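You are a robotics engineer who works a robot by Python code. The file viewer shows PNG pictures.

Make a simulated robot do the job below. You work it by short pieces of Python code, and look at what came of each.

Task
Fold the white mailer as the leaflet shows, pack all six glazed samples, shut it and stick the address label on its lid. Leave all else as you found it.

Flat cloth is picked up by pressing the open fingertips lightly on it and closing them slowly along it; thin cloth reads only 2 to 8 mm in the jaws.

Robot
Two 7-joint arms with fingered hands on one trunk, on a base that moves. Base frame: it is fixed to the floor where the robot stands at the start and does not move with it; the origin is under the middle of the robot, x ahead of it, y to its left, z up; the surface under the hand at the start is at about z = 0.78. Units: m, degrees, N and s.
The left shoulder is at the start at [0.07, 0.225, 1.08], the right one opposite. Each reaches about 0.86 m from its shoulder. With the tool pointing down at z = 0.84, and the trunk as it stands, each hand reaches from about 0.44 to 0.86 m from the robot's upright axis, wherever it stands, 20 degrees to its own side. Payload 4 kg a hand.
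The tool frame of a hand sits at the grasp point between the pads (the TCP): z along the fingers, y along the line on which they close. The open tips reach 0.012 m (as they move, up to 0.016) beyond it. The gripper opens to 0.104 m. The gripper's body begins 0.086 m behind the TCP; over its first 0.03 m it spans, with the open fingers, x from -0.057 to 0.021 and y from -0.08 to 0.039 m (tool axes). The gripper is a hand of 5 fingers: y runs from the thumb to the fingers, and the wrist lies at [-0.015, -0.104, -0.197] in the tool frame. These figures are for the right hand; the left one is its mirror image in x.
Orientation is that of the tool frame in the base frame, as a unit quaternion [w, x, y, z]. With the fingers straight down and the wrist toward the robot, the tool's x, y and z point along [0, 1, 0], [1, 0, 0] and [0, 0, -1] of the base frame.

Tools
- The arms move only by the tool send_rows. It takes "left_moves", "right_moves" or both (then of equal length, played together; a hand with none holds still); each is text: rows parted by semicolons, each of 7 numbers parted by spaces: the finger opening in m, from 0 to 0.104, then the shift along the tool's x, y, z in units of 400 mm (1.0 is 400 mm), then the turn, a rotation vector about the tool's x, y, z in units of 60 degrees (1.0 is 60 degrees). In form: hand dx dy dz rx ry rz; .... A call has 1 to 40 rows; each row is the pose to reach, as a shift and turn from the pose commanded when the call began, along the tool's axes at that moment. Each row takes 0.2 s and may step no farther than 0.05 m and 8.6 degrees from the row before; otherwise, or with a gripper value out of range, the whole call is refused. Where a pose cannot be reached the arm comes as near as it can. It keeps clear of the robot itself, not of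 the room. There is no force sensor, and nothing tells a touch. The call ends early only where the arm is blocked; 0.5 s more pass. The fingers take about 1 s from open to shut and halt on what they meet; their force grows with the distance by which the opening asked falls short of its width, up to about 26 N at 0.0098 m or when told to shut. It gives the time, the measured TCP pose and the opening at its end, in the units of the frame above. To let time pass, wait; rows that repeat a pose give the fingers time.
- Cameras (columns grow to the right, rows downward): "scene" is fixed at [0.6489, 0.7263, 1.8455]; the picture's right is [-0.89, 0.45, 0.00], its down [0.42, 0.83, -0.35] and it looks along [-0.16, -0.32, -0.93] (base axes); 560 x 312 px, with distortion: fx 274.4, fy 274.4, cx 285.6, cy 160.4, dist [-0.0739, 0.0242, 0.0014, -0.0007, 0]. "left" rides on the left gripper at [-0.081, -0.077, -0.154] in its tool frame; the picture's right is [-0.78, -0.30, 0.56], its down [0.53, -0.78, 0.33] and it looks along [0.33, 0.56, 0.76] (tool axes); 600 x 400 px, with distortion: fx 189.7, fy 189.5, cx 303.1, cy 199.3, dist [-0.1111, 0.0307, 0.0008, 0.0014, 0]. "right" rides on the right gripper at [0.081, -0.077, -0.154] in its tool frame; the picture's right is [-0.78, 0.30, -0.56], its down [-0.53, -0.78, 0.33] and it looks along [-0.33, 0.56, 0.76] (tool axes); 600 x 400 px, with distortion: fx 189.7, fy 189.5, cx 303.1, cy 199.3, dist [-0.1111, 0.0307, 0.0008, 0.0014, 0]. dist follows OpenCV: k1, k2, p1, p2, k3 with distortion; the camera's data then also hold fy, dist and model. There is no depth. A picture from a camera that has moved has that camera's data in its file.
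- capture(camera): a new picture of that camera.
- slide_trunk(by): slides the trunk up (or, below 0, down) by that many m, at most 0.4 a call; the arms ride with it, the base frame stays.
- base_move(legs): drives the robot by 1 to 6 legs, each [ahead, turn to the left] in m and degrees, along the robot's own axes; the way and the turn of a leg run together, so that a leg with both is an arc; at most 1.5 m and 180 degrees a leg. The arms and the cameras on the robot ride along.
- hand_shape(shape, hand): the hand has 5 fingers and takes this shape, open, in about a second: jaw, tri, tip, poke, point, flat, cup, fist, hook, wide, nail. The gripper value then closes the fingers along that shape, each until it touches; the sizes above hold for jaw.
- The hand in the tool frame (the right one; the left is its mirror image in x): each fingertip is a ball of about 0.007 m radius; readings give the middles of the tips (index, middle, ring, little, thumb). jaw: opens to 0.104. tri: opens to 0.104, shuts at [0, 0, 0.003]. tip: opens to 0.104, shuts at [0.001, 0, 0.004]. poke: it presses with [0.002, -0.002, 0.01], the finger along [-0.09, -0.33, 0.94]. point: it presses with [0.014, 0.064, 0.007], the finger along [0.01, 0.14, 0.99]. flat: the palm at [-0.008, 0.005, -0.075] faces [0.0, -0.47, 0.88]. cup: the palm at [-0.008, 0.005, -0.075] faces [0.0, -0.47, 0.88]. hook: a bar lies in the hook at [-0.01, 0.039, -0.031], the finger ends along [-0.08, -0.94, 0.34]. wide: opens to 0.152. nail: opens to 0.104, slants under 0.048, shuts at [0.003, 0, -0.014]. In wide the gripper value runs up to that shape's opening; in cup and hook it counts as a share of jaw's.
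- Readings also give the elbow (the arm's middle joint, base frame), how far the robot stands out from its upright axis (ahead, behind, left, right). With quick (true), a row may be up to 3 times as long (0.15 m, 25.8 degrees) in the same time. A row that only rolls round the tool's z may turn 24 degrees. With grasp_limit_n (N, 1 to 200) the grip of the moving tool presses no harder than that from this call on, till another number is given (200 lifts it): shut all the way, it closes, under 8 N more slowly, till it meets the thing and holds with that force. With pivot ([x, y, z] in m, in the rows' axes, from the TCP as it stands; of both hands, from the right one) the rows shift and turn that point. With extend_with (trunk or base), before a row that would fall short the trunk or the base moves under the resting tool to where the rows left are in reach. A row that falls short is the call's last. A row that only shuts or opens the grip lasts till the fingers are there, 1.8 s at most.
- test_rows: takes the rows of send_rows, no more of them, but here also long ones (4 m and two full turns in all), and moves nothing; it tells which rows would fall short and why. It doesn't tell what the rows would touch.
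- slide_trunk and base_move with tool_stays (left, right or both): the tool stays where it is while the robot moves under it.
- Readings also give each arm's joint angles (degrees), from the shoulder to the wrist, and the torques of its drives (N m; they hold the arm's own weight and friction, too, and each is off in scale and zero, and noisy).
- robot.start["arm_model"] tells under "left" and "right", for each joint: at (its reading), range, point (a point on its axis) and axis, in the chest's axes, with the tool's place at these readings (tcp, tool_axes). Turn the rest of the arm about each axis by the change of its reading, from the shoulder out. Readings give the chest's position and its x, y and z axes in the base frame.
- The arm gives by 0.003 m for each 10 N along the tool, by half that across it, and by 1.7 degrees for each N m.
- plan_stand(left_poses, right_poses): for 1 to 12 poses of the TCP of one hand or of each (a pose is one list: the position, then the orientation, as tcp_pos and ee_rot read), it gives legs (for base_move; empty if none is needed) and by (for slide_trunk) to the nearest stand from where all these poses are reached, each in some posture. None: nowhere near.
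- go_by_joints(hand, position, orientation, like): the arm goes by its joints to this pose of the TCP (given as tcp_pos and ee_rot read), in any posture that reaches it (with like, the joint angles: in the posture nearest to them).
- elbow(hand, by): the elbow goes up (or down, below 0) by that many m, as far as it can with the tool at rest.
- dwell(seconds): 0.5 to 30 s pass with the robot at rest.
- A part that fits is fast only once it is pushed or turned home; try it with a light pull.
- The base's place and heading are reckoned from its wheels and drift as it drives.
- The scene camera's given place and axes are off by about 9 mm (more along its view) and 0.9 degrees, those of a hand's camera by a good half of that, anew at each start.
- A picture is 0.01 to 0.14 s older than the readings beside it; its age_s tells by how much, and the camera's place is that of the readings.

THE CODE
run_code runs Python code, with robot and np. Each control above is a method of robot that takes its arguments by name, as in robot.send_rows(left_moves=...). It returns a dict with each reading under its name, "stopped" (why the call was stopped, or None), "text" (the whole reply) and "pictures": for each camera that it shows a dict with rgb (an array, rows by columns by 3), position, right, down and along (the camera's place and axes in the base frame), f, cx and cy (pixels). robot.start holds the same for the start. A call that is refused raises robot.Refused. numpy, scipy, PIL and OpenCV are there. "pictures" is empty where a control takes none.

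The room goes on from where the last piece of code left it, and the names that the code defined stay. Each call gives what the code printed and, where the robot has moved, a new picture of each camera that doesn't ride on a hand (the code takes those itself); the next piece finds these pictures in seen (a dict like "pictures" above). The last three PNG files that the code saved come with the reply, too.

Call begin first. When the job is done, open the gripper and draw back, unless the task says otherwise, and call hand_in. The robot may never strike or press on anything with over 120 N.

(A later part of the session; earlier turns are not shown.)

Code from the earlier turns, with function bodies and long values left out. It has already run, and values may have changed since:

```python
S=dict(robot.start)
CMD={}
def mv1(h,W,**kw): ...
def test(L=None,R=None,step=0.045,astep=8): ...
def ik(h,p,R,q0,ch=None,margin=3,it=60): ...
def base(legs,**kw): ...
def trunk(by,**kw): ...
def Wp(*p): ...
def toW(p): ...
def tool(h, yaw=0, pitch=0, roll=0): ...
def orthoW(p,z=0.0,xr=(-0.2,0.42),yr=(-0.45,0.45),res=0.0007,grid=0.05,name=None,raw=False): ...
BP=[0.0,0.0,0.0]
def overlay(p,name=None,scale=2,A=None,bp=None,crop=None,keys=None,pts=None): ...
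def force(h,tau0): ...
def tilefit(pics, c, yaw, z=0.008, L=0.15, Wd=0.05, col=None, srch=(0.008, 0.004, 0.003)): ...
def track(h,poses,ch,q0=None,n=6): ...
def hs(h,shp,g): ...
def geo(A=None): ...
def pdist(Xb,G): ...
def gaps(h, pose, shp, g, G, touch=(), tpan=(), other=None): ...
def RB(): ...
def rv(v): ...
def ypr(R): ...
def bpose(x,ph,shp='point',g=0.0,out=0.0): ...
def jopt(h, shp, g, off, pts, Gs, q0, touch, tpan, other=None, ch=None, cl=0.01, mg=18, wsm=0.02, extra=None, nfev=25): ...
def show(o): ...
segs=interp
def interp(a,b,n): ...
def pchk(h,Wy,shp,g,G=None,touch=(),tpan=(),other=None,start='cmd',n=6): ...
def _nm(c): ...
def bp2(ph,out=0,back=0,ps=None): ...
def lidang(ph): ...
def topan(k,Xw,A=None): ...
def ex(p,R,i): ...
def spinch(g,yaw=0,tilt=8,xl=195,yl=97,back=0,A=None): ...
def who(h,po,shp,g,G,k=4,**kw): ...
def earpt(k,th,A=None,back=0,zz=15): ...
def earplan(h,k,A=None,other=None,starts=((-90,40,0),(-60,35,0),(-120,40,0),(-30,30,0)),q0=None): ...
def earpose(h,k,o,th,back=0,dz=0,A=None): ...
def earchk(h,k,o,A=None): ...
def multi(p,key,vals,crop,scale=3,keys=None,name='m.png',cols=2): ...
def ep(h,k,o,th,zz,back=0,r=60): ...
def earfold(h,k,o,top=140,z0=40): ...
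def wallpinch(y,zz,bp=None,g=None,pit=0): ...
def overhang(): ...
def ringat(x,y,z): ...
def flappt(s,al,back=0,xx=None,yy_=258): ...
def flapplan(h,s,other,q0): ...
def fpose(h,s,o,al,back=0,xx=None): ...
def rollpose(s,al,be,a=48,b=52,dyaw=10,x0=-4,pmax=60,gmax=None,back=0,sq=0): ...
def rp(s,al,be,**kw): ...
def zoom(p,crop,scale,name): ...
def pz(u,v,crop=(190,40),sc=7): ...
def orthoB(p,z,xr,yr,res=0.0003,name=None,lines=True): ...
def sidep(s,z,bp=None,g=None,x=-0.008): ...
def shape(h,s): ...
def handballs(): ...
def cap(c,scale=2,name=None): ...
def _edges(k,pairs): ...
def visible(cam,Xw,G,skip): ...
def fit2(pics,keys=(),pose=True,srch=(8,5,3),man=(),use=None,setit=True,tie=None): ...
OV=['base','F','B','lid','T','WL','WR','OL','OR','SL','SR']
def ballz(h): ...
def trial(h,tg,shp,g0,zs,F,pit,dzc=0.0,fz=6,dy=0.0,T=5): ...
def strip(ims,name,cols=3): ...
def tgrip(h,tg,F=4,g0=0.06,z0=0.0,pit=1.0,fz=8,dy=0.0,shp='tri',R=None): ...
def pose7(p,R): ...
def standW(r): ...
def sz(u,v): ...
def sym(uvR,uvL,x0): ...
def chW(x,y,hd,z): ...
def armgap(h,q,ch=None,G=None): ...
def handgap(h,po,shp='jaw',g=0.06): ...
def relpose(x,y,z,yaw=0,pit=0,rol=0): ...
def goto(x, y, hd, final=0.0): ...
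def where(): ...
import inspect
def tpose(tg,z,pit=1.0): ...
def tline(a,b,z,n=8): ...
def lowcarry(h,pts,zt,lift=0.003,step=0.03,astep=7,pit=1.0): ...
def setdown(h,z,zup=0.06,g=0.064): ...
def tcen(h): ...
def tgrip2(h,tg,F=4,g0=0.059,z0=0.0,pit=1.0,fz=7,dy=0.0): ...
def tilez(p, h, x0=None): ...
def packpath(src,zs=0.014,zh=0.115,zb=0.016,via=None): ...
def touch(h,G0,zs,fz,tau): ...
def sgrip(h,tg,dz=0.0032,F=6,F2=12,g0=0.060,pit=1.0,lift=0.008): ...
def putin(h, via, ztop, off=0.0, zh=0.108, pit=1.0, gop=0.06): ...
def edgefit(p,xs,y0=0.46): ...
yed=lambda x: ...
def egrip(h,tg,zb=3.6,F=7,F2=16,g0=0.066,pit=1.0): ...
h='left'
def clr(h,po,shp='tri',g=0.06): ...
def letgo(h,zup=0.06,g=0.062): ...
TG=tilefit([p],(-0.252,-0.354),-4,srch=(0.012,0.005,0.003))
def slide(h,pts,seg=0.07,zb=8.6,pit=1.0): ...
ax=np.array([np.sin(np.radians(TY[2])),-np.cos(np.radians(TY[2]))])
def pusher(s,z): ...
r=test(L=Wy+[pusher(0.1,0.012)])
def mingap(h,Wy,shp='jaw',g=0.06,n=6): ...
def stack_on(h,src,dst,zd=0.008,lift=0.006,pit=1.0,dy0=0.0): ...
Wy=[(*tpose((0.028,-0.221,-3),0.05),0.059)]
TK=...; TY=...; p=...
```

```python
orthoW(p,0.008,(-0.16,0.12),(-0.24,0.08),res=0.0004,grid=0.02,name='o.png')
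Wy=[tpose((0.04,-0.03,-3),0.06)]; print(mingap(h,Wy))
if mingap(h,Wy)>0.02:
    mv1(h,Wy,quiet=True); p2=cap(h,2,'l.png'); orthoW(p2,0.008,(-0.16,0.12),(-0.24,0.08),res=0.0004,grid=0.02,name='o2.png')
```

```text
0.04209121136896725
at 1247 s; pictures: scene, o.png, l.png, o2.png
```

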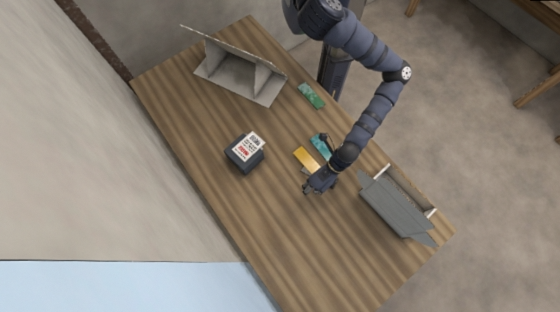

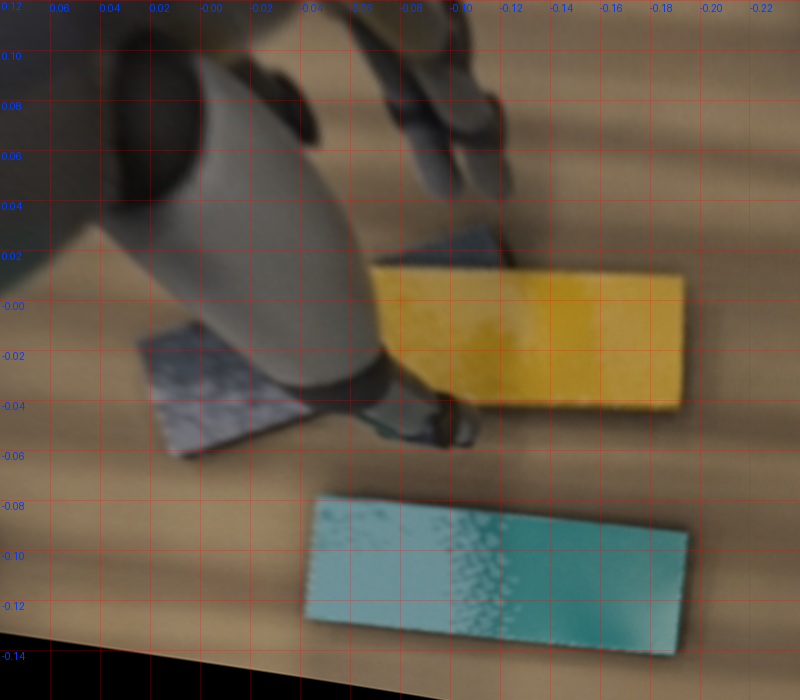

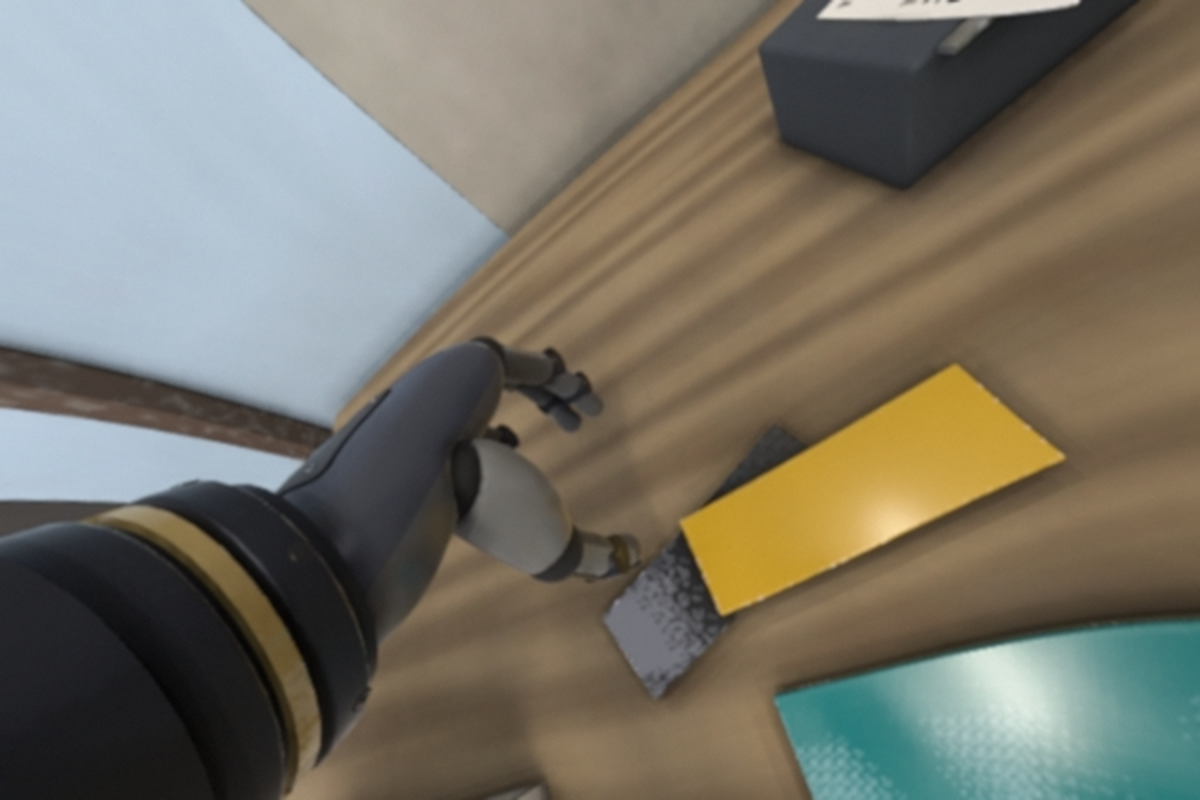

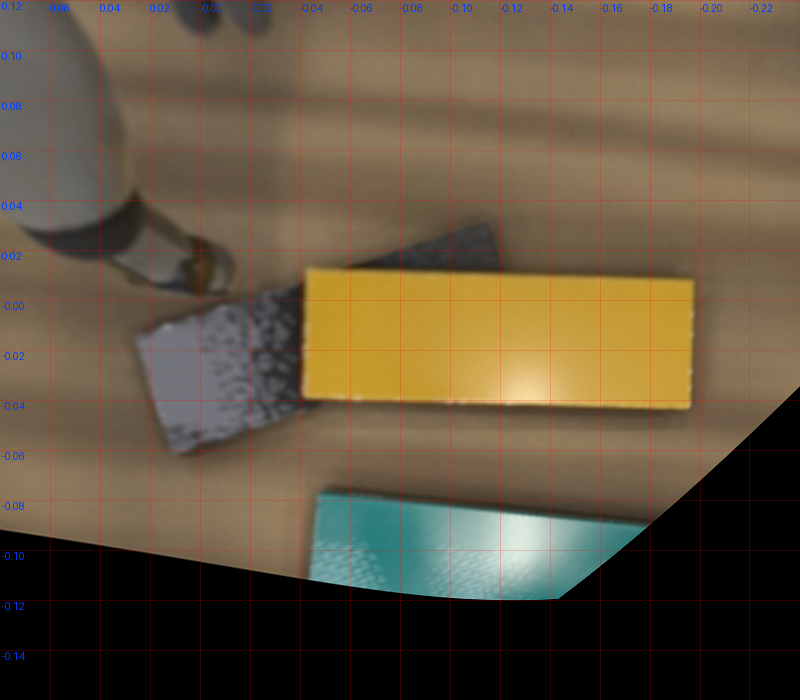

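```python
TY=np.array([-0.0169,-0.1184,-2.0]); TK=tilefit([p2],(-0.016,-0.053),17.5,col='black'); TT=np.array([-0.1095,-0.119,-5.5])
BC=(BP[0],BP[1],BP[2]); qn=np.array([0,30,-20,110,0,-70,40.])
seqL=[tpose(TY,0.014),tpose(TK,0.012),tpose(TT,0.012),tpose((-0.175,-0.04,0),0.03),tpose((-0.175,-0.04,0),0.11),tpose((-0.17,0.1,0),0.11),tpose(BC,0.11),tpose(BC,0.03)]
seqE=[tpose(TT,0.012),tpose((-0.2,-0.05,-50),0.012),tpose((-0.288,-0.02,-93),0.012),tpose((-0.318,-0.02,-93),0.008),tpose((-0.22,-0.02,-45),0.03),tpose((-0.175,-0.02,0),0.11)]
seqG=[tpose(TG,0.012),tpose((-0.22,-0.25,-4),0.012),tpose((-0.2,-0.12,-4),0.012)]
out=[]
for x_ in (-0.54,-0.6,-0.66):
  for y_ in (-0.2,-0.1,0.0):
    for hd in (-10,5):
      ch=chW(x_,y_,hd,0.52); o=[]
      for hh,sq in (('left',seqL),('left',seqE),('right',seqG)):
        q,e=ik(hh,*sq[0],qn,ch); b=track(hh,sq,ch,q0=q); o.append((b[0][0]==len(sq),round(b[0][1])))
      print(x_,y_,hd,o)
```

```text
tile [-0.0152 -0.0507 17.5819] n 31 ends 3 med mm 0.36
-0.54 -0.2 -10 [(True, 3), (True, 5), (True, 10)]
-0.54 -0.2 5 [(True, 13), (True, 13), (True, 14)]
-0.54 -0.1 -10 [(True, 5), (True, 10), (True, 22)]
-0.54 -0.1 5 [(True, 13), (True, 18), (True, 18)]
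-0.54 0.0 -10 [(True, 7), (True, 19), (True, 26)]
-0.54 0.0 5 [(True, 4), (True, 10), (True, 12)]
-0.6 -0.2 -10 [(True, 10), (True, 13), (True, 8)]
-0.6 -0.2 5 [(True, 22), (True, 22), (True, 15)]
-0.6 -0.1 -10 [(True, 13), (True, 17), (True, 20)]
-0.6 -0.1 5 [(True, 14), (True, 21), (True, 23)]
-0.6 0.0 -10 [(True, 15), (True, 18), (True, 32)]
-0.6 0.0 5 [(True, 3), (True, 7), (True, 24)]
-0.66 -0.2 -10 [(True, 22), (True, 22), (True, 6)]
-0.66 -0.2 5 [(True, 22), (True, 30), (True, 15)]
-0.66 -0.1 -10 [(True, 23), (True, 26), (True, 18)]
-0.66 -0.1 5 [(True, 8), (True, 18), (True, 27)]
-0.66 0.0 -10 [(True, 12), (True, 17), (True, 30)]
-0.66 0.0 5 [(False, 3), (True, 3), (True, 33)]
at 1247 s; pictures: none, as the robot has not moved
```

```python
Wy=[tpose((0.08,-0.12,-10),0.12),tpose((0.14,-0.27,-30),0.22)]; print(mingap(h,Wy),[clr(h,po) for seg in segs(Wy,3,CMD[h][:2]) for po in seg]); r=test(L=Wy)
assert 'every row' in r['text']
mv1(h,Wy); trunk(0.145)
base([[-0.15,0]]); where()
legs=goto(-0.63,-0.12,0); print(legs)
assert legs[1][0]<0
base(legs); where()
```

```text
0.05950533913470934 [(288, 178, 301), (272, 148, 277), (257, 121, 255), (232, 94, 228), (207, 105, 211), (182, 138, 206)]
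8 rows: every row is in reach
left fingertips at the last pose, as now bent (base frame): [[0.603, 0.309, 0.995], [0.608, 0.326, 0.995], [0.567, 0.356, 1.055], [0.569, 0.367, 1.061], [0.528, 0.341, 0.995]]
left p [0.567  0.3314 0.9961] err mm [ 0.4  0.1 -3.9] deg 0.6 gap 0.0677 q [-35.6, 35.1, 42.1, 135.8, 51.3, -75.4, 2.2] elb [0.1905, 0.4555, 1.0817]
stopped None chest [0.1309, 0.0263, 1.4445]
left p [0.5666 0.3304 1.1374] err mm [0. 0. 0.] deg 0.0 gap 0.0677 q [-35.4, 34.6, 42.2, 135.9, 51.3, -75.8, 1.8] elb [0.1871, 0.451, 1.2216]
right p [ 0.5514 -0.4136  1.4286] err mm [0. 0. 0.] deg 0.0 gap 0.0282 q [7.0, 26.7, 18.0, 135.4, 37.5, -37.3, 2.3] elb [0.1366, -0.3698, 1.1589]
stopped None base [-0.0129, 0.0712, -17.4] chest [-0.0114, 0.0705, 1.4449]
left p [0.4252 0.3735 1.1404] err mm [0. 0. 0.] deg 0.0 gap 0.0677 q [-35.3, 34.7, 42.3, 135.9, 51.4, -75.9, 1.9] elb [0.0475, 0.4947, 1.2203]
right p [ 0.4051 -0.3718  1.4306] err mm [0. 0. 0.] deg 0.0 gap 0.0282 q [7.1, 26.8, 18.1, 135.6, 37.5, -37.5, 2.4] elb [-0.0085, -0.3279, 1.1558]
stand W [-0.484 -0.39 ] -30.7 chest z 0.665 L [ 0.012 -0.197  0.36 ] R [-0.178 -0.917  0.651]
[[0.0, -30.92], [-0.3074, 0.0], [0.0, 61.58]]
stopped None base [-0.2181, 0.3011, 11.8] chest [-0.213, 0.2988, 1.4446]
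left p [0.0191 0.7774 1.1391] err mm [0. 0. 0.] deg 0.0 gap 0.0677 q [-35.3, 34.7, 42.3, 136.0, 51.4, -76.0, 2.0] elb [-0.3666, 0.7016, 1.2208]
right p [0.3674 0.1182 1.4306] err mm [0. 0. 0.] deg 0.0 gap 0.0282 q [7.1, 26.9, 18.1, 135.6, 37.5, -37.5, 2.5] elb [-0.0123, -0.0441, 1.1568]
stand W [-0.631 -0.119] -1.5 chest z 0.665 L [-0.291  0.29   0.359] R [-0.103 -0.432  0.651]
at 1261 s; pictures: scene
```

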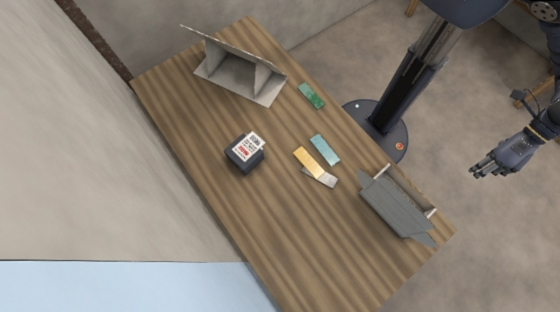

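```python
trunk(-0.145)
Wy=[(*tpose((-0.19,0.26,0),0.13),0.06)]; print(mingap(h,Wy)); assert mingap(h,Wy)>0.015
mv1(h,Wy); p1=cap(h,1.5,'l1.png')
Wy=[tpose((-0.20,0.0,0),0.12),tpose((-0.12,-0.08,-3),0.09)]; print(mingap(h,Wy)); assert mingap(h,Wy)>0.015
mv1(h,Wy); p=cap(h,1.5,'l.png')
fit2([p1],keys=('lid','WR'))
TY=tilefit([p],TY[:2],TY[2],z=0.016); TT=tilefit([p],TT[:2],TT[2]); TK=tilefit([p],TK[:2],TK[2],col='black'); TG=tilefit([p],TG[:2],TG[2])
overlay(p1,'ov.png',1.5,keys=OV);
```

```text
stopped None chest [-0.2135, 0.2999, 1.3026]
left p [0.0202 0.7778 0.9941] err mm [0. 0. 0.] deg 0.0 gap 0.0677 q [-35.3, 34.5, 42.0, 135.8, 51.1, -75.7, 1.7] elb [-0.3692, 0.6968, 1.0784]
right p [0.3665 0.1171 1.2874] err mm [0. 0. 0.] deg 0.0 gap 0.0282 q [6.4, 27.0, 18.1, 135.5, 37.6, -36.8, 2.4] elb [-0.0181, -0.0446, 1.0147]
0.05420533104494709
left p [0.1241 0.7726 0.9115] err mm [0.2 1.1 1.5] deg 0.2 gap 0.0602 q [-15.6, 35.1, 15.1, 117.6, 34.9, -67.4, 6.0] elb [-0.2809, 0.7136, 1.0414]
0.04825615249573897
left p [0.2711 0.4568 0.8701] err mm [1.1 0.2 0.1] deg 0.3 gap 0.0602 q [16.4, 11.4, -40.6, 102.8, -5.1, -78.7, 41.3] elb [-0.0991, 0.6061, 0.9914]
fit2 [-160.2  227.3   -0.4] {'lid': 2.2, 'WR': 4.6} n 114 med px 0.19
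tile [-0.0182 -0.1189 -1.0926] n 43 ends 8 med mm 0.20
tile [-0.1096 -0.1196 -5.8504] n 46 ends 9 med mm 0.18
tile [-0.0169 -0.0511 12.9265] n 16 ends 0 med mm 0.99
tile [-0.2534 -0.3569 -3.8504] n 0 ends 0 med mm 0.00
at 1268 s; pictures: scene, l1.png, l.png, ov.png
```

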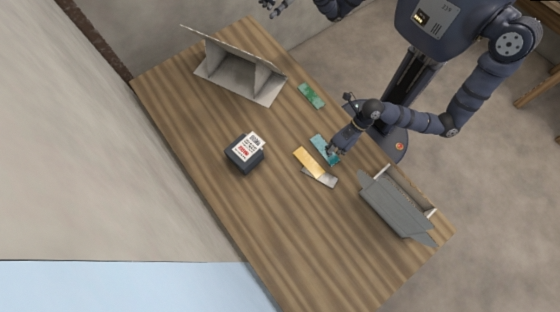

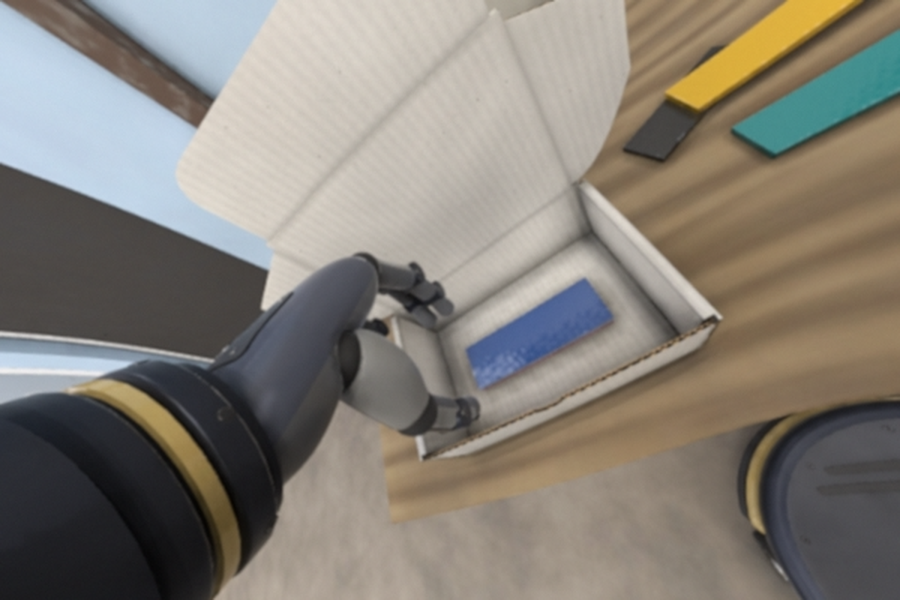

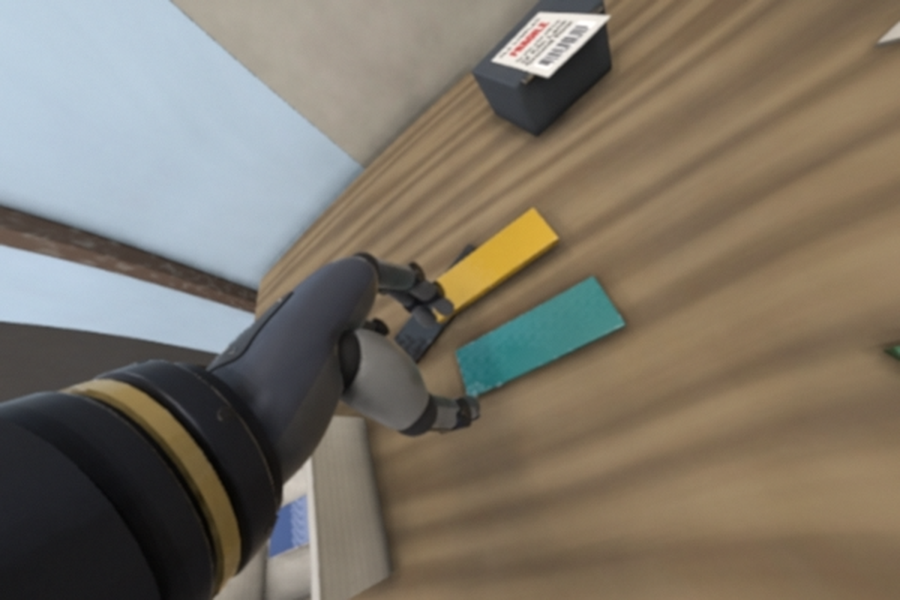

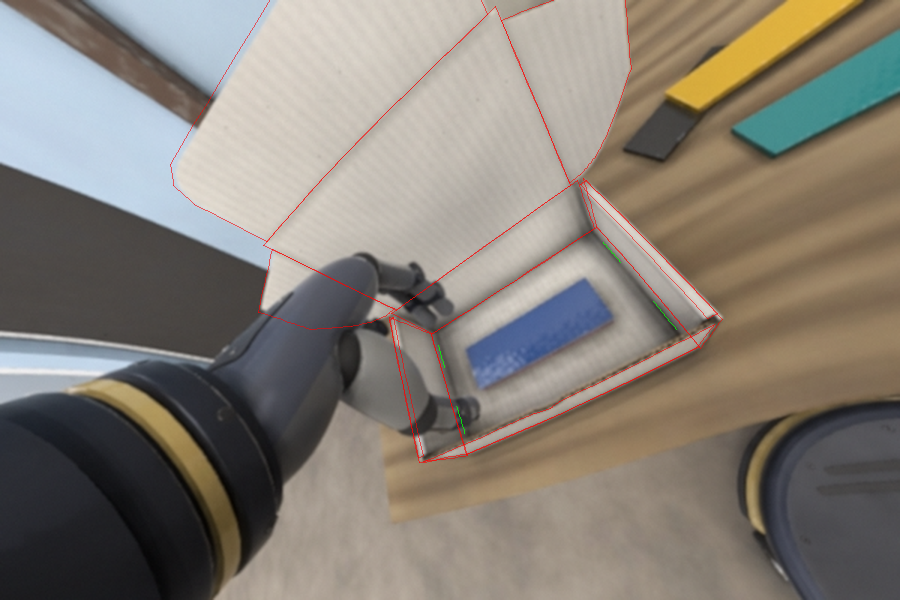

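```python
def along(tg,off): return np.array([tg[0]-off*np.sin(np.radians(tg[2])),tg[1]+off*np.cos(np.radians(tg[2])),tg[2]])
mv1(h,[tpose(along(TY,-0.022),0.055)],quiet=True); p=cap(h,0); TY=tilefit([p],TY[:2],TY[2],z=0.016); TT=tilefit([p],TT[:2],TT[2])
zg=sgrip(h,along(TY,-0.022),lift=0.007)
if S[h+'_finger_gap']>0.041:
    dy=tcen(h); D=along(TT,-0.022); Rd=tool(None,D[2],1); Dp=lambda z:Wp(D[0],D[1],z)-Rd@[0,dy,0]
    mv1(h,[(Dp(zg+0.008),Rd)],step=0.02,quiet=True); tau=np.array(S[h+'_joint torques'])
    z,b,f=touch(h,Dp,zg+np.array([0.003,0.001,-0.001,-0.003,-0.005]),2.5,tau); print(z,b,f.round(1),S[h+'_finger_gap'])
    letgo(h,0.05,0.064); mv1(h,[tpose(TT,0.05)],quiet=True); p=cap(h,2,'l.png'); TY=tilefit([p],TT[:2],TT[2],z=0.016)
```

```text
tile [-0.0175 -0.1199 -2.7167] n 27 ends 8 med mm 0.29
tile [-0.1104 -0.1189 -6.0666] n 64 ends 16 med mm 0.43
touch 0.008 [9.1 8.  8.6] [-0.1 -1.2  5.2]
open balls [13.3 12.2 12.8] F [ 2.5 -1.5 -2.7]
closed 0.0455 [12.4 12.5 12.5] [[-0.0092, 0.03, 0.0041], [0.008, 0.0299, 0.004], [-0.0008, -0.0305, 0.003]]
lifted 0.043 [19.2 20.  19.5] [-0.1 -0.6 -0.7]
0.013566666666666671 [11.5 12.3 12. ] [-0.4  0.8  2.7] 0.0428
tile [-0.1131 -0.1156 -5.4632] n 40 ends 7 med mm 0.60
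at 1288 s; pictures: scene, st.png, l.png
```

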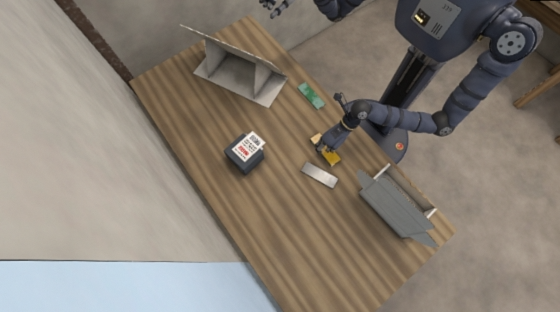

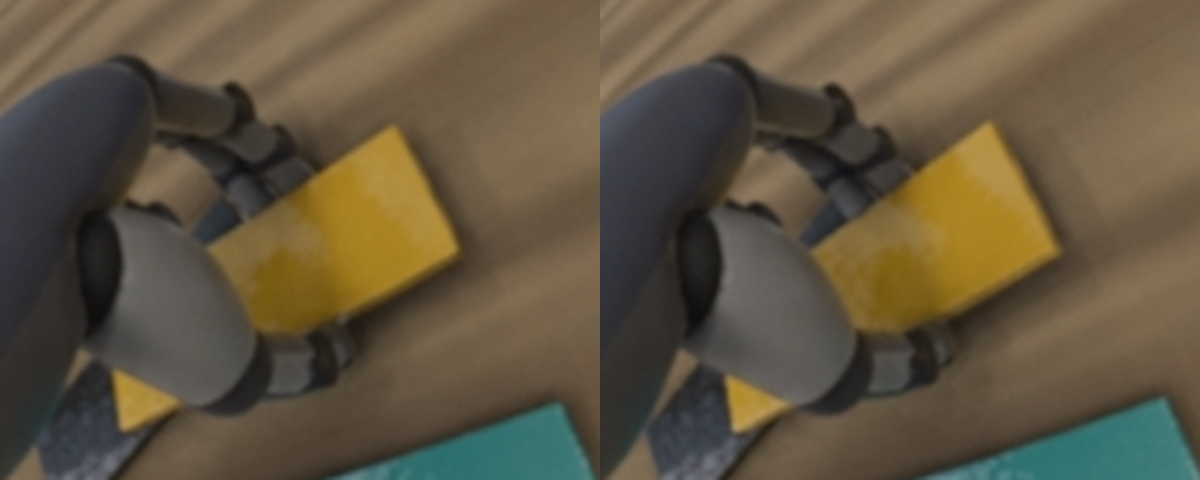

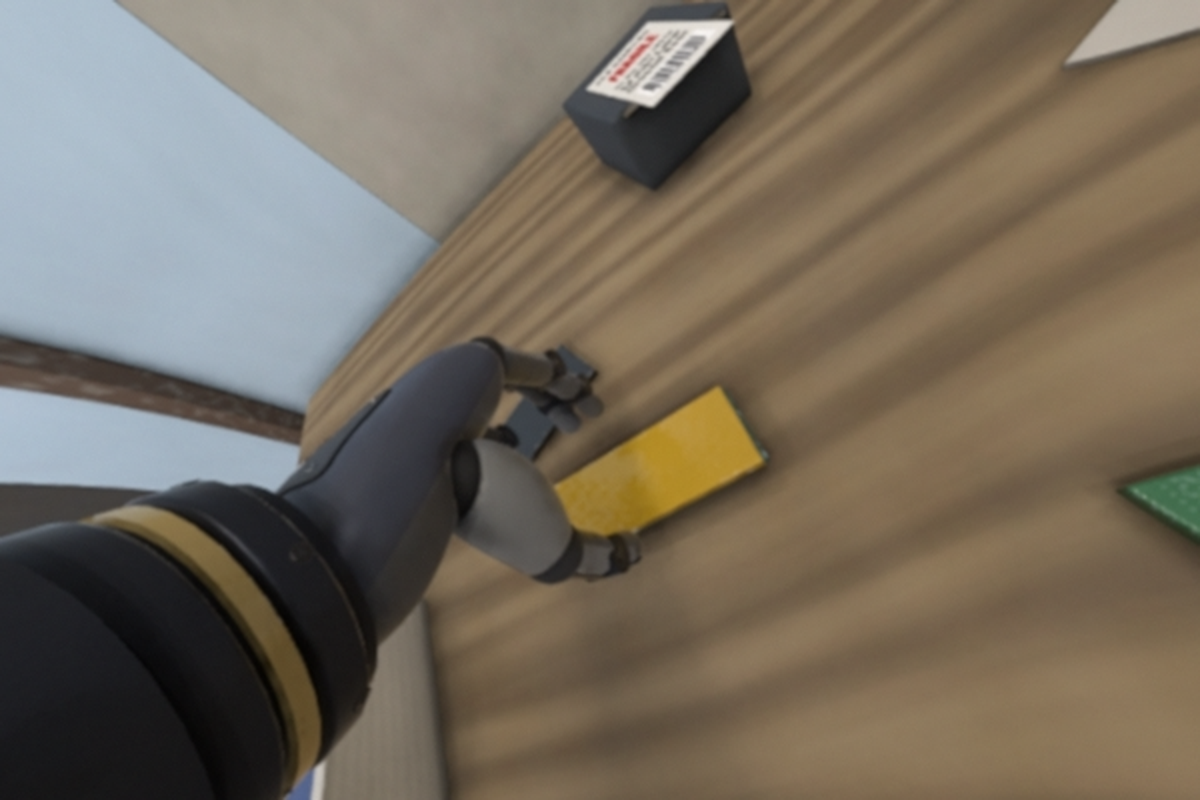

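```python
VIA=(BP[0]-0.014,-0.01,BP[2]); BC=(BP[0],BP[1],BP[2])
Wy=[tpose(TY,0.03),tpose(VIA,0.03),tpose(VIA,0.108),tpose((BP[0]-0.008,BP[1],BP[2]),0.108),tpose(BC,0.06),tpose(BC,0.025)]
pchk(h,Wy,'jaw',0.06); r=test(L=Wy); assert 'every row' in r['text'] and mingap(h,Wy)>0.008
zg=sgrip(h,TY+[0.001,0,0])
if S[h+'_finger_gap']>0.042: putin(h,VIA,0.019)
```

```text
gaps ['itip 20', 'itip 20', 'itip 33', 'ttip 19', 'm1 24', 'itip 12']
15 rows: every row is in reach
left fingertips at the last pose, as now bent (base frame): [[0.199, 0.746, 0.803], [0.195, 0.763, 0.802], [0.146, 0.768, 0.861], [0.142, 0.78, 0.868], [0.12, 0.737, 0.802]]
touch 0.0095 [7.9 7.3 8. ] [0.6 0.1 3.7]
open balls [11.  10.4 10.9] F [ 0.4 -0.3 -1.1]
closed 0.0455 [10.4 11.5 11.1] [[-0.0085, 0.0296, 0.0045], [0.0087, 0.0312, 0.0035], [-0.0007, -0.0302, 0.003]]
lifted 0.0435 [19.5 19.  19.8] [ 0.8 -0.4 -2.1]
at via 0.0427
in box 0.0427 [34.  33.5 34.1]
down 0.003 [21.5 21.5 22. ] [-0.6 -0.5  5.2] 0.0429
at 1311 s; pictures: scene, st.png, l.png
```

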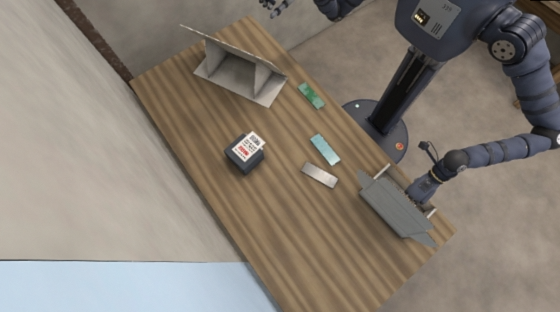

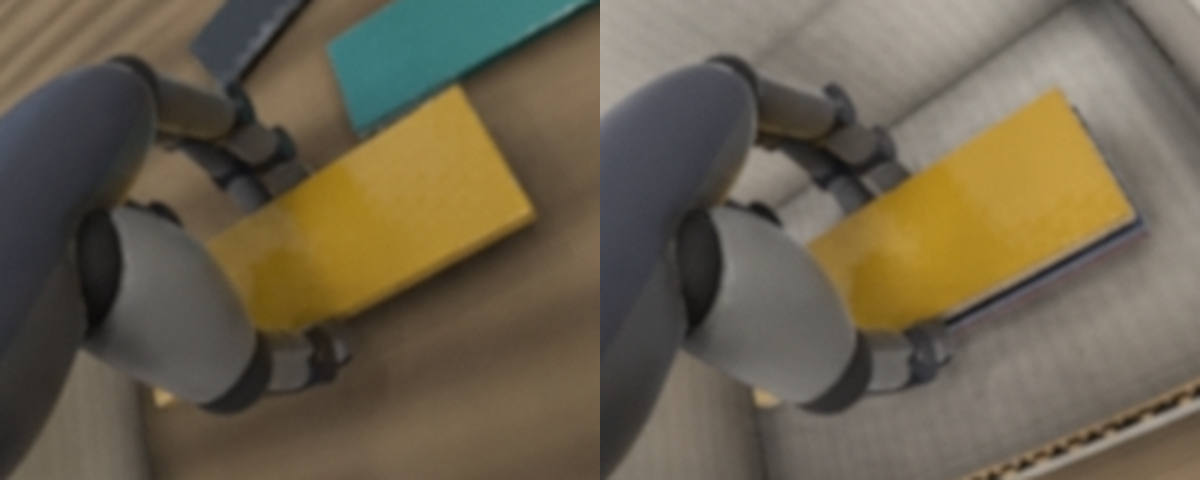

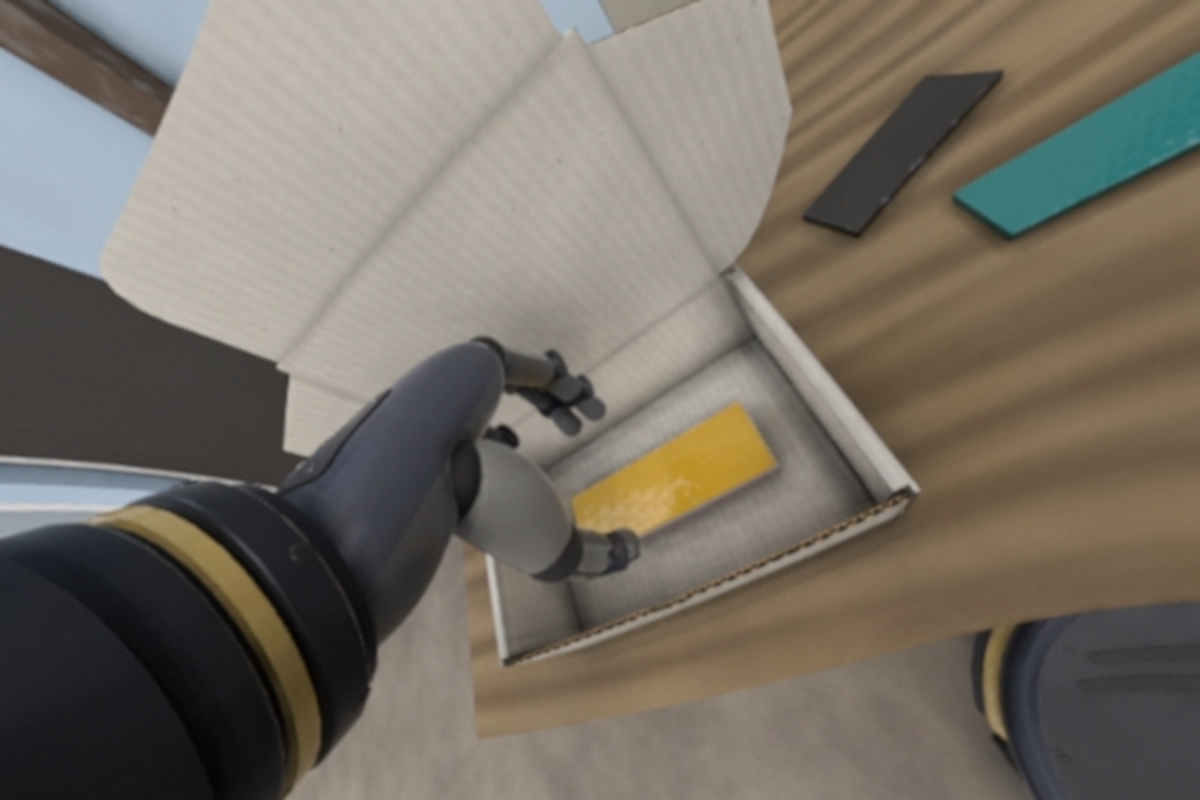

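```python
src_=inspect.getsource(tilefit).replace("    return x","    assert len(ob)>=14 and np.median(np.abs(s.fun))<1.2, 'tile not found'\n    return x").replace('def tilefit','def tfit'); exec(src_)
Wy=[(*tpose(VIA,0.108),0.059),tpose((-0.016,-0.07,10),0.07),tpose((-0.016,-0.051,17),0.05)]
print(mingap(h,Wy)); assert mingap(h,Wy)>0.012
mv1(h,Wy,quiet=True); p=cap(h,0); TK=tfit([p],(-0.016,-0.051),17,col='black'); TT=tfit([p],TT[:2],TT[2])
G0,zt,tau=tgrip2(h,TK); assert 0.04<S[h+'_finger_gap']<0.047
ok=slide(h,[(-0.012,-0.12,-5.5)],seg=0.04); letgo(h,0.05,0.059)
p=cap(h,2,'l0.png'); TK=tfit([p],(-0.015,-0.12),-5.5,col='black'); TT=tfit([p],TT[:2],TT[2])
ok=stack_on(h,TK,TT)
p=cap(h,2,'l.png')
```

```text
0.024654568627999106
tile [-0.0134 -0.0507 17.2879] n 27 ends 8 med mm 0.31
tile [-0.1121 -0.1186 -5.6552] n 44 ends 10 med mm 0.19
z 0.0075 F [-0.1  1.   7.5] gap 0.0588 balls [8.5 9.3 8.1]
  closed 0.0448 balls [7.8 7.3 8.2] F [-2.7 -0.3  8.1] [[-0.0082, 0.0256, 0.004], [0.009, 0.0259, 0.0045], [0.0249, -0.0074, -0.0621], [0.035, -0.0074, -0.0675], [0.0011, -0.0358, 0.0031]]
[(9.5, [8.8, 8.8, 9.3], 0.044), (9.2, [8.3, 8.4, 8.9], 0.0444)]
tile [-0.0162 -0.1181 -5.5649] n 34 ends 7 med mm 0.56
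tile [-0.1124 -0.1208 -5.669 ] n 54 ends 11 med mm 0.21
z 0.006 F [-1.4  1.4  9. ] gap 0.0592 balls [8.2 7.4 8.5]
  closed 0.0444 balls [8.1 8.2 8.6] F [0.3 0.2 6.8] [[-0.0091, 0.0231, 0.0034], [0.0078, 0.0236, 0.0032], [0.0259, -0.007, -0.0585], [0.0358, -0.0068, -0.0649], [0.0009, -0.0374, 0.0022]]
on stack gap 0.0428 [16.4 16.5 15.4] dy -0.007025000000000002 -0.006749999999999999
at 1337 s; pictures: scene, l0.png, l.png
```

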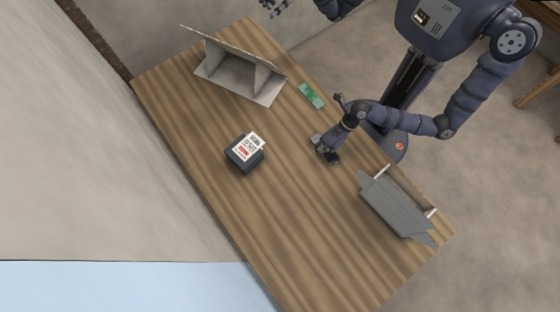

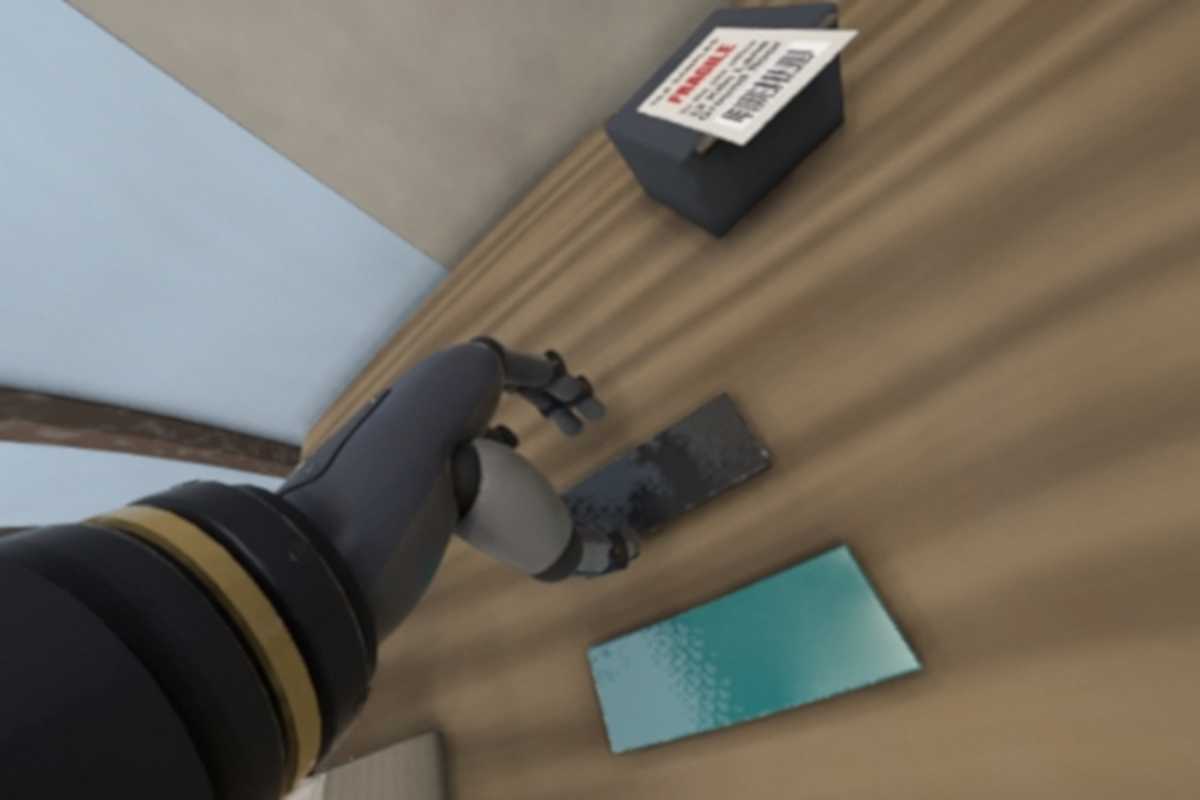

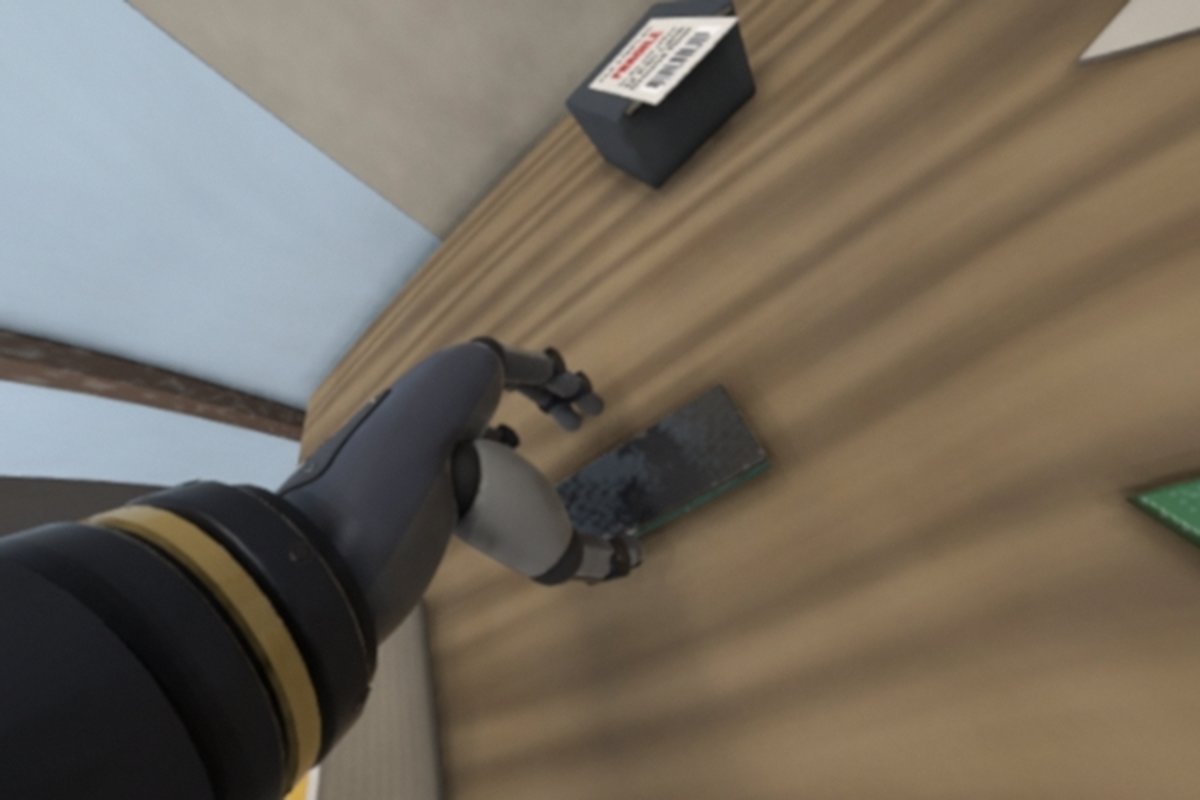

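```python
TK=tfit([p],TT[:2],TT[2],z=0.016,col='black')
zg=sgrip(h,TK,lift=0.009)
```

```text
tile [-0.1125 -0.1191 -7.1344] n 40 ends 8 med mm 0.68
touch 0.008 [7.9 8.2 8. ] [-0.7  0.2  5.4]
open balls [10.8 11.1 10.7] F [-0.4 -0.6  0.5]
closed 0.0451 [11.9 11.7 11.2] [[-0.0085, 0.0295, 0.0033], [0.0092, 0.0295, 0.0035], [-0.0001, -0.0314, 0.0029]]
lifted 0.0439 [20.6 21.4 20.2] [ 0.3 -0.2 -1.7]
at 1345 s; pictures: scene, st.png
```

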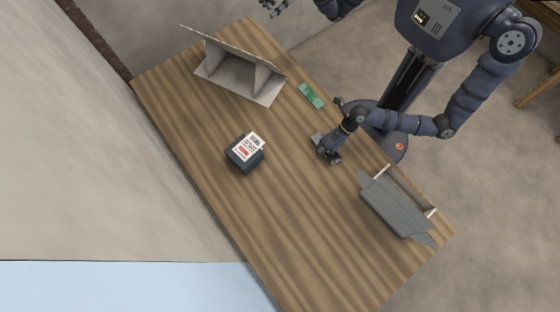

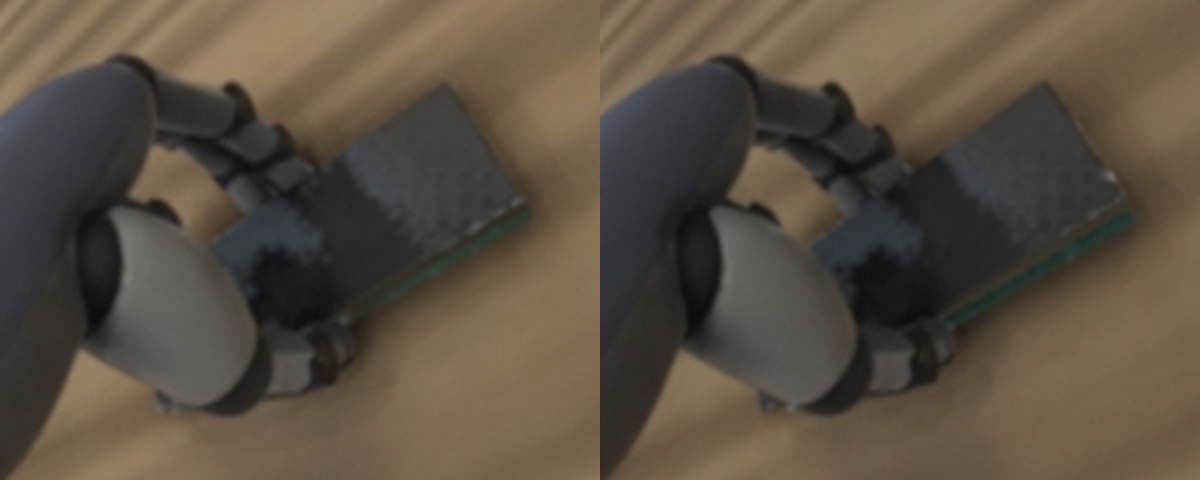

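```python
putin(h,VIA,0.024)
```

```text
at via 0.0423
in box 0.0433 [36.2 36.3 36.1]
down 0.011 [31.6 31.6 32.2] [-3.3  0.6  4.6] 0.0435
at 1356 s; pictures: scene, st.png, l.png
```

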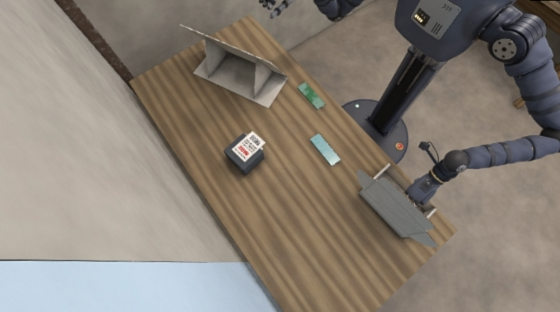

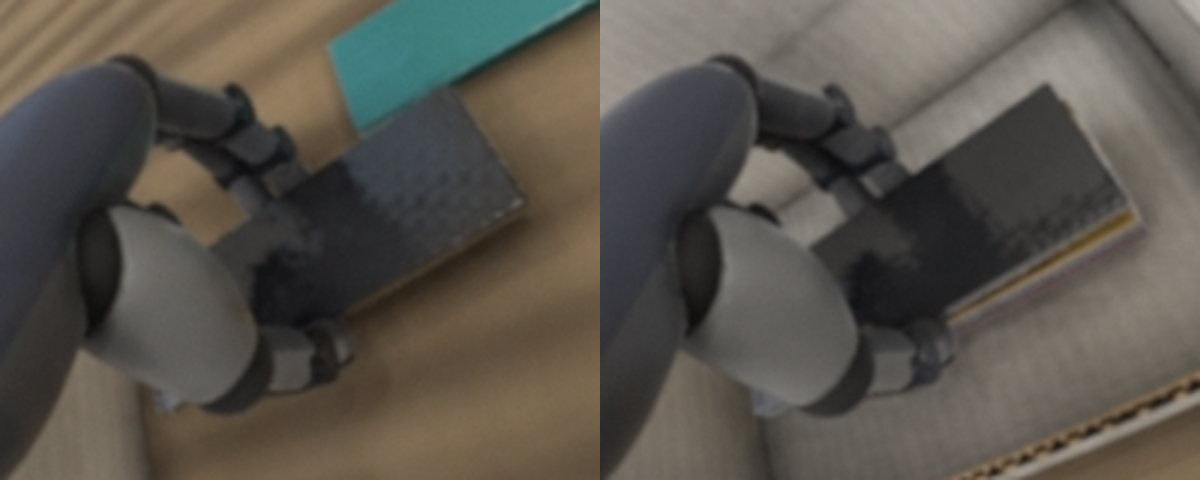

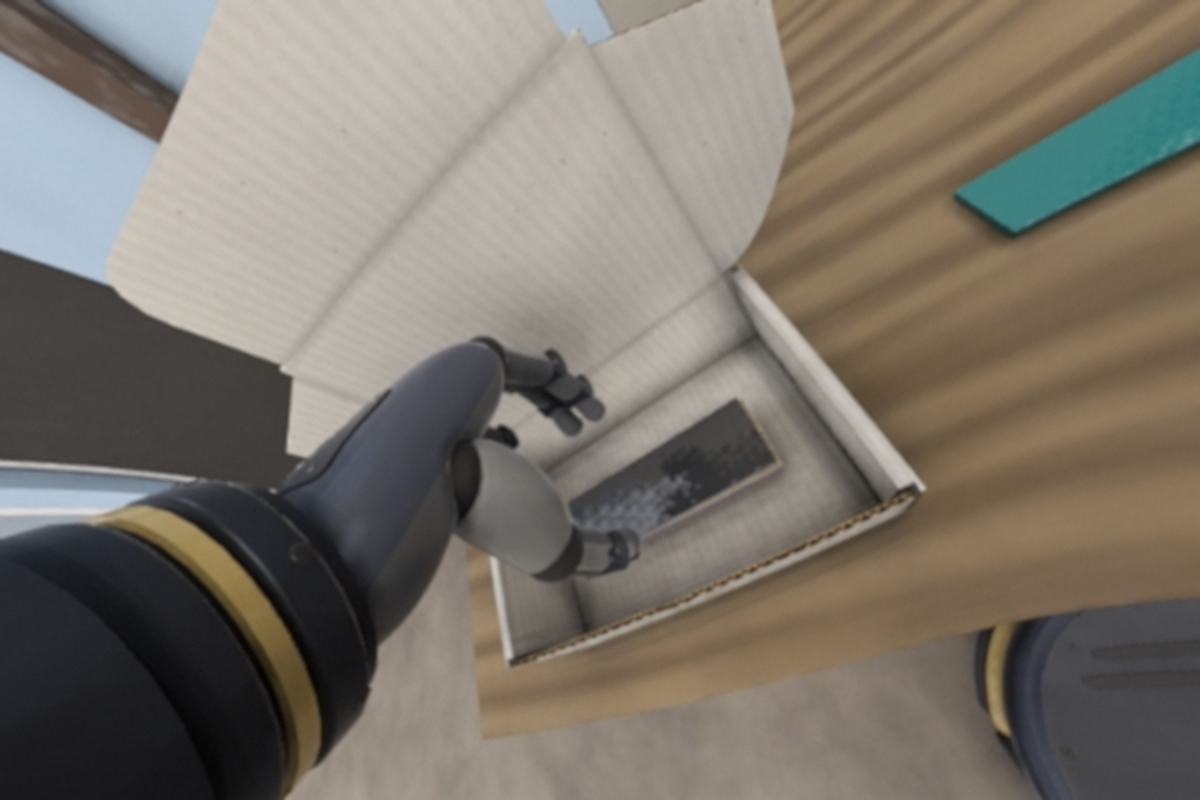

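```python
h='right'; shape(h,'tri')
Wy=[(Wp(-0.15,-0.33,0.40),tool(None,10,45),0.059),(Wp(-0.21,-0.31,0.22),tool(None,5,15)),tpose(TG,0.06)]
print([clr(h,po) for seg in segs([w[:2] for w in Wy],3,CMD[h][:2]) for po in seg]); r=test(R=Wy+[tpose(TG,0.01),tpose((-0.205,-0.12,-5),0.01)])
assert 'every row' in r['text']
mv1(h,Wy); print(armgap(h,S[h+'_joint angles'])); p=cap(h,2,'r.png'); TG=tfit([p],TG[:2],TG[2]); TT=tilefit([p],TT[:2],TT[2])
```

```text
right tri 0.0986 [[0.0087, 0.0576, 0.0028], [-0.0091, 0.0593, 0.0044], [-0.0251, -0.0086, -0.0507], [-0.0363, -0.0087, -0.0564], [-0.0003, -0.058, 0.0023]]
[(472, 421, 171), (485, 403, 159), (497, 387, 163), (514, 352, 132), (532, 315, 108), (548, 289, 113), (560, 278, 100), (571, 276, 87), (582, 281, 75)]
21 rows: right hand would fall short: row 3, 4, 5, 6, 7, 8, 9, 10, 11, 12 (row 3: joint 4 at its end (1 is at the shoulder); short by 0.03 m and 5.0 degrees; another posture of the arm reaches the last pose; with extend_with the robot looks for a place from which the rows are in reach)
right fingertips at the last pose, as now bent (base frame): [[0.253, 0.416, 0.786], [0.257, 0.398, 0.786], [0.192, 0.372, 0.84], [0.192, 0.361, 0.844], [0.139, 0.39, 0.785]]
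Traceback (most recent call last):
  File "code234", line 4, in <module>
    assert 'every row' in r['text']
           ^^^^^^^^^^^^^^^^^^^^^^^^
AssertionError
at 1357 s; pictures: scene
```

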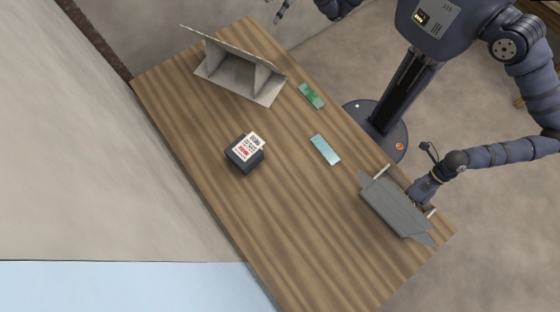

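```python
Wy=[(Wp(-0.03,-0.28,0.42),tool(None,15,55),0.059),(Wp(-0.06,-0.24,0.22),tool(None,10,20)),(Wp(-0.16,-0.26,0.11),tool(None,0,3)),tpose(TG,0.06)]
ps=[po for seg in segs([w[:2] for w in Wy],3,CMD[h][:2]) for po in seg]
print([clr(h,po) for po in ps]); b=track(h,ps,None,q0=np.array(S[h+'_joint angles'])); print(b[0],[armgap(h,q)['leaf'] for q in b[1]])
r=test(R=Wy+[tpose(TG,0.01),tpose((-0.205,-0.12,-5),0.01)])
assert 'every row' in r['text'] and min(min(clr(h,po)) for po in ps)>40 and min(armgap(h,q)['leaf'] for q in b[1])>25
mv1(h,Wy); print(armgap(h,S[h+'_joint angles'])); p=cap(h,2,'r.png'); TG=tfit([p],TG[:2],TG[2]); TT=tilefit([p],TT[:2],TT[2])
```

```text
[(434, 406, 179), (408, 369, 182), (383, 334, 194), (389, 284, 178), (395, 241, 163), (402, 179, 158), (433, 169, 149), (463, 175, 147), (493, 192, 149), (523, 221, 123), (553, 250, 98), (582, 281, 75)]
(12, np.float64(9.631601771005847)) [224, 202, 188, 188, 184, 177, 183, 190, 197, 193, 193, 197]
26 rows: every row is in reach
right fingertips at the last pose, as now bent (base frame): [[0.253, 0.416, 0.786], [0.257, 0.398, 0.786], [0.192, 0.372, 0.84], [0.192, 0.361, 0.844], [0.139, 0.39, 0.785]]
right p [0.2041 0.1576 0.841 ] err mm [0.5 1.  1. ] deg 0.2 gap 0.0585 q [-19.2, 26.0, -14.6, 124.8, -0.5, -64.8, 31.6] elb [-0.1476, -0.0612, 1.0119]
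{'leaf': 196, 'box': 453, 'low': 181, 'elb': [-0.65, -0.49, 0.23]}
tile [-0.2513 -0.355  -4.5765] n 41 ends 8 med mm 0.45
tile [-0.1114 -0.1165 -5.1578] n 53 ends 8 med mm 0.62
at 1363 s; pictures: scene, r.png
```

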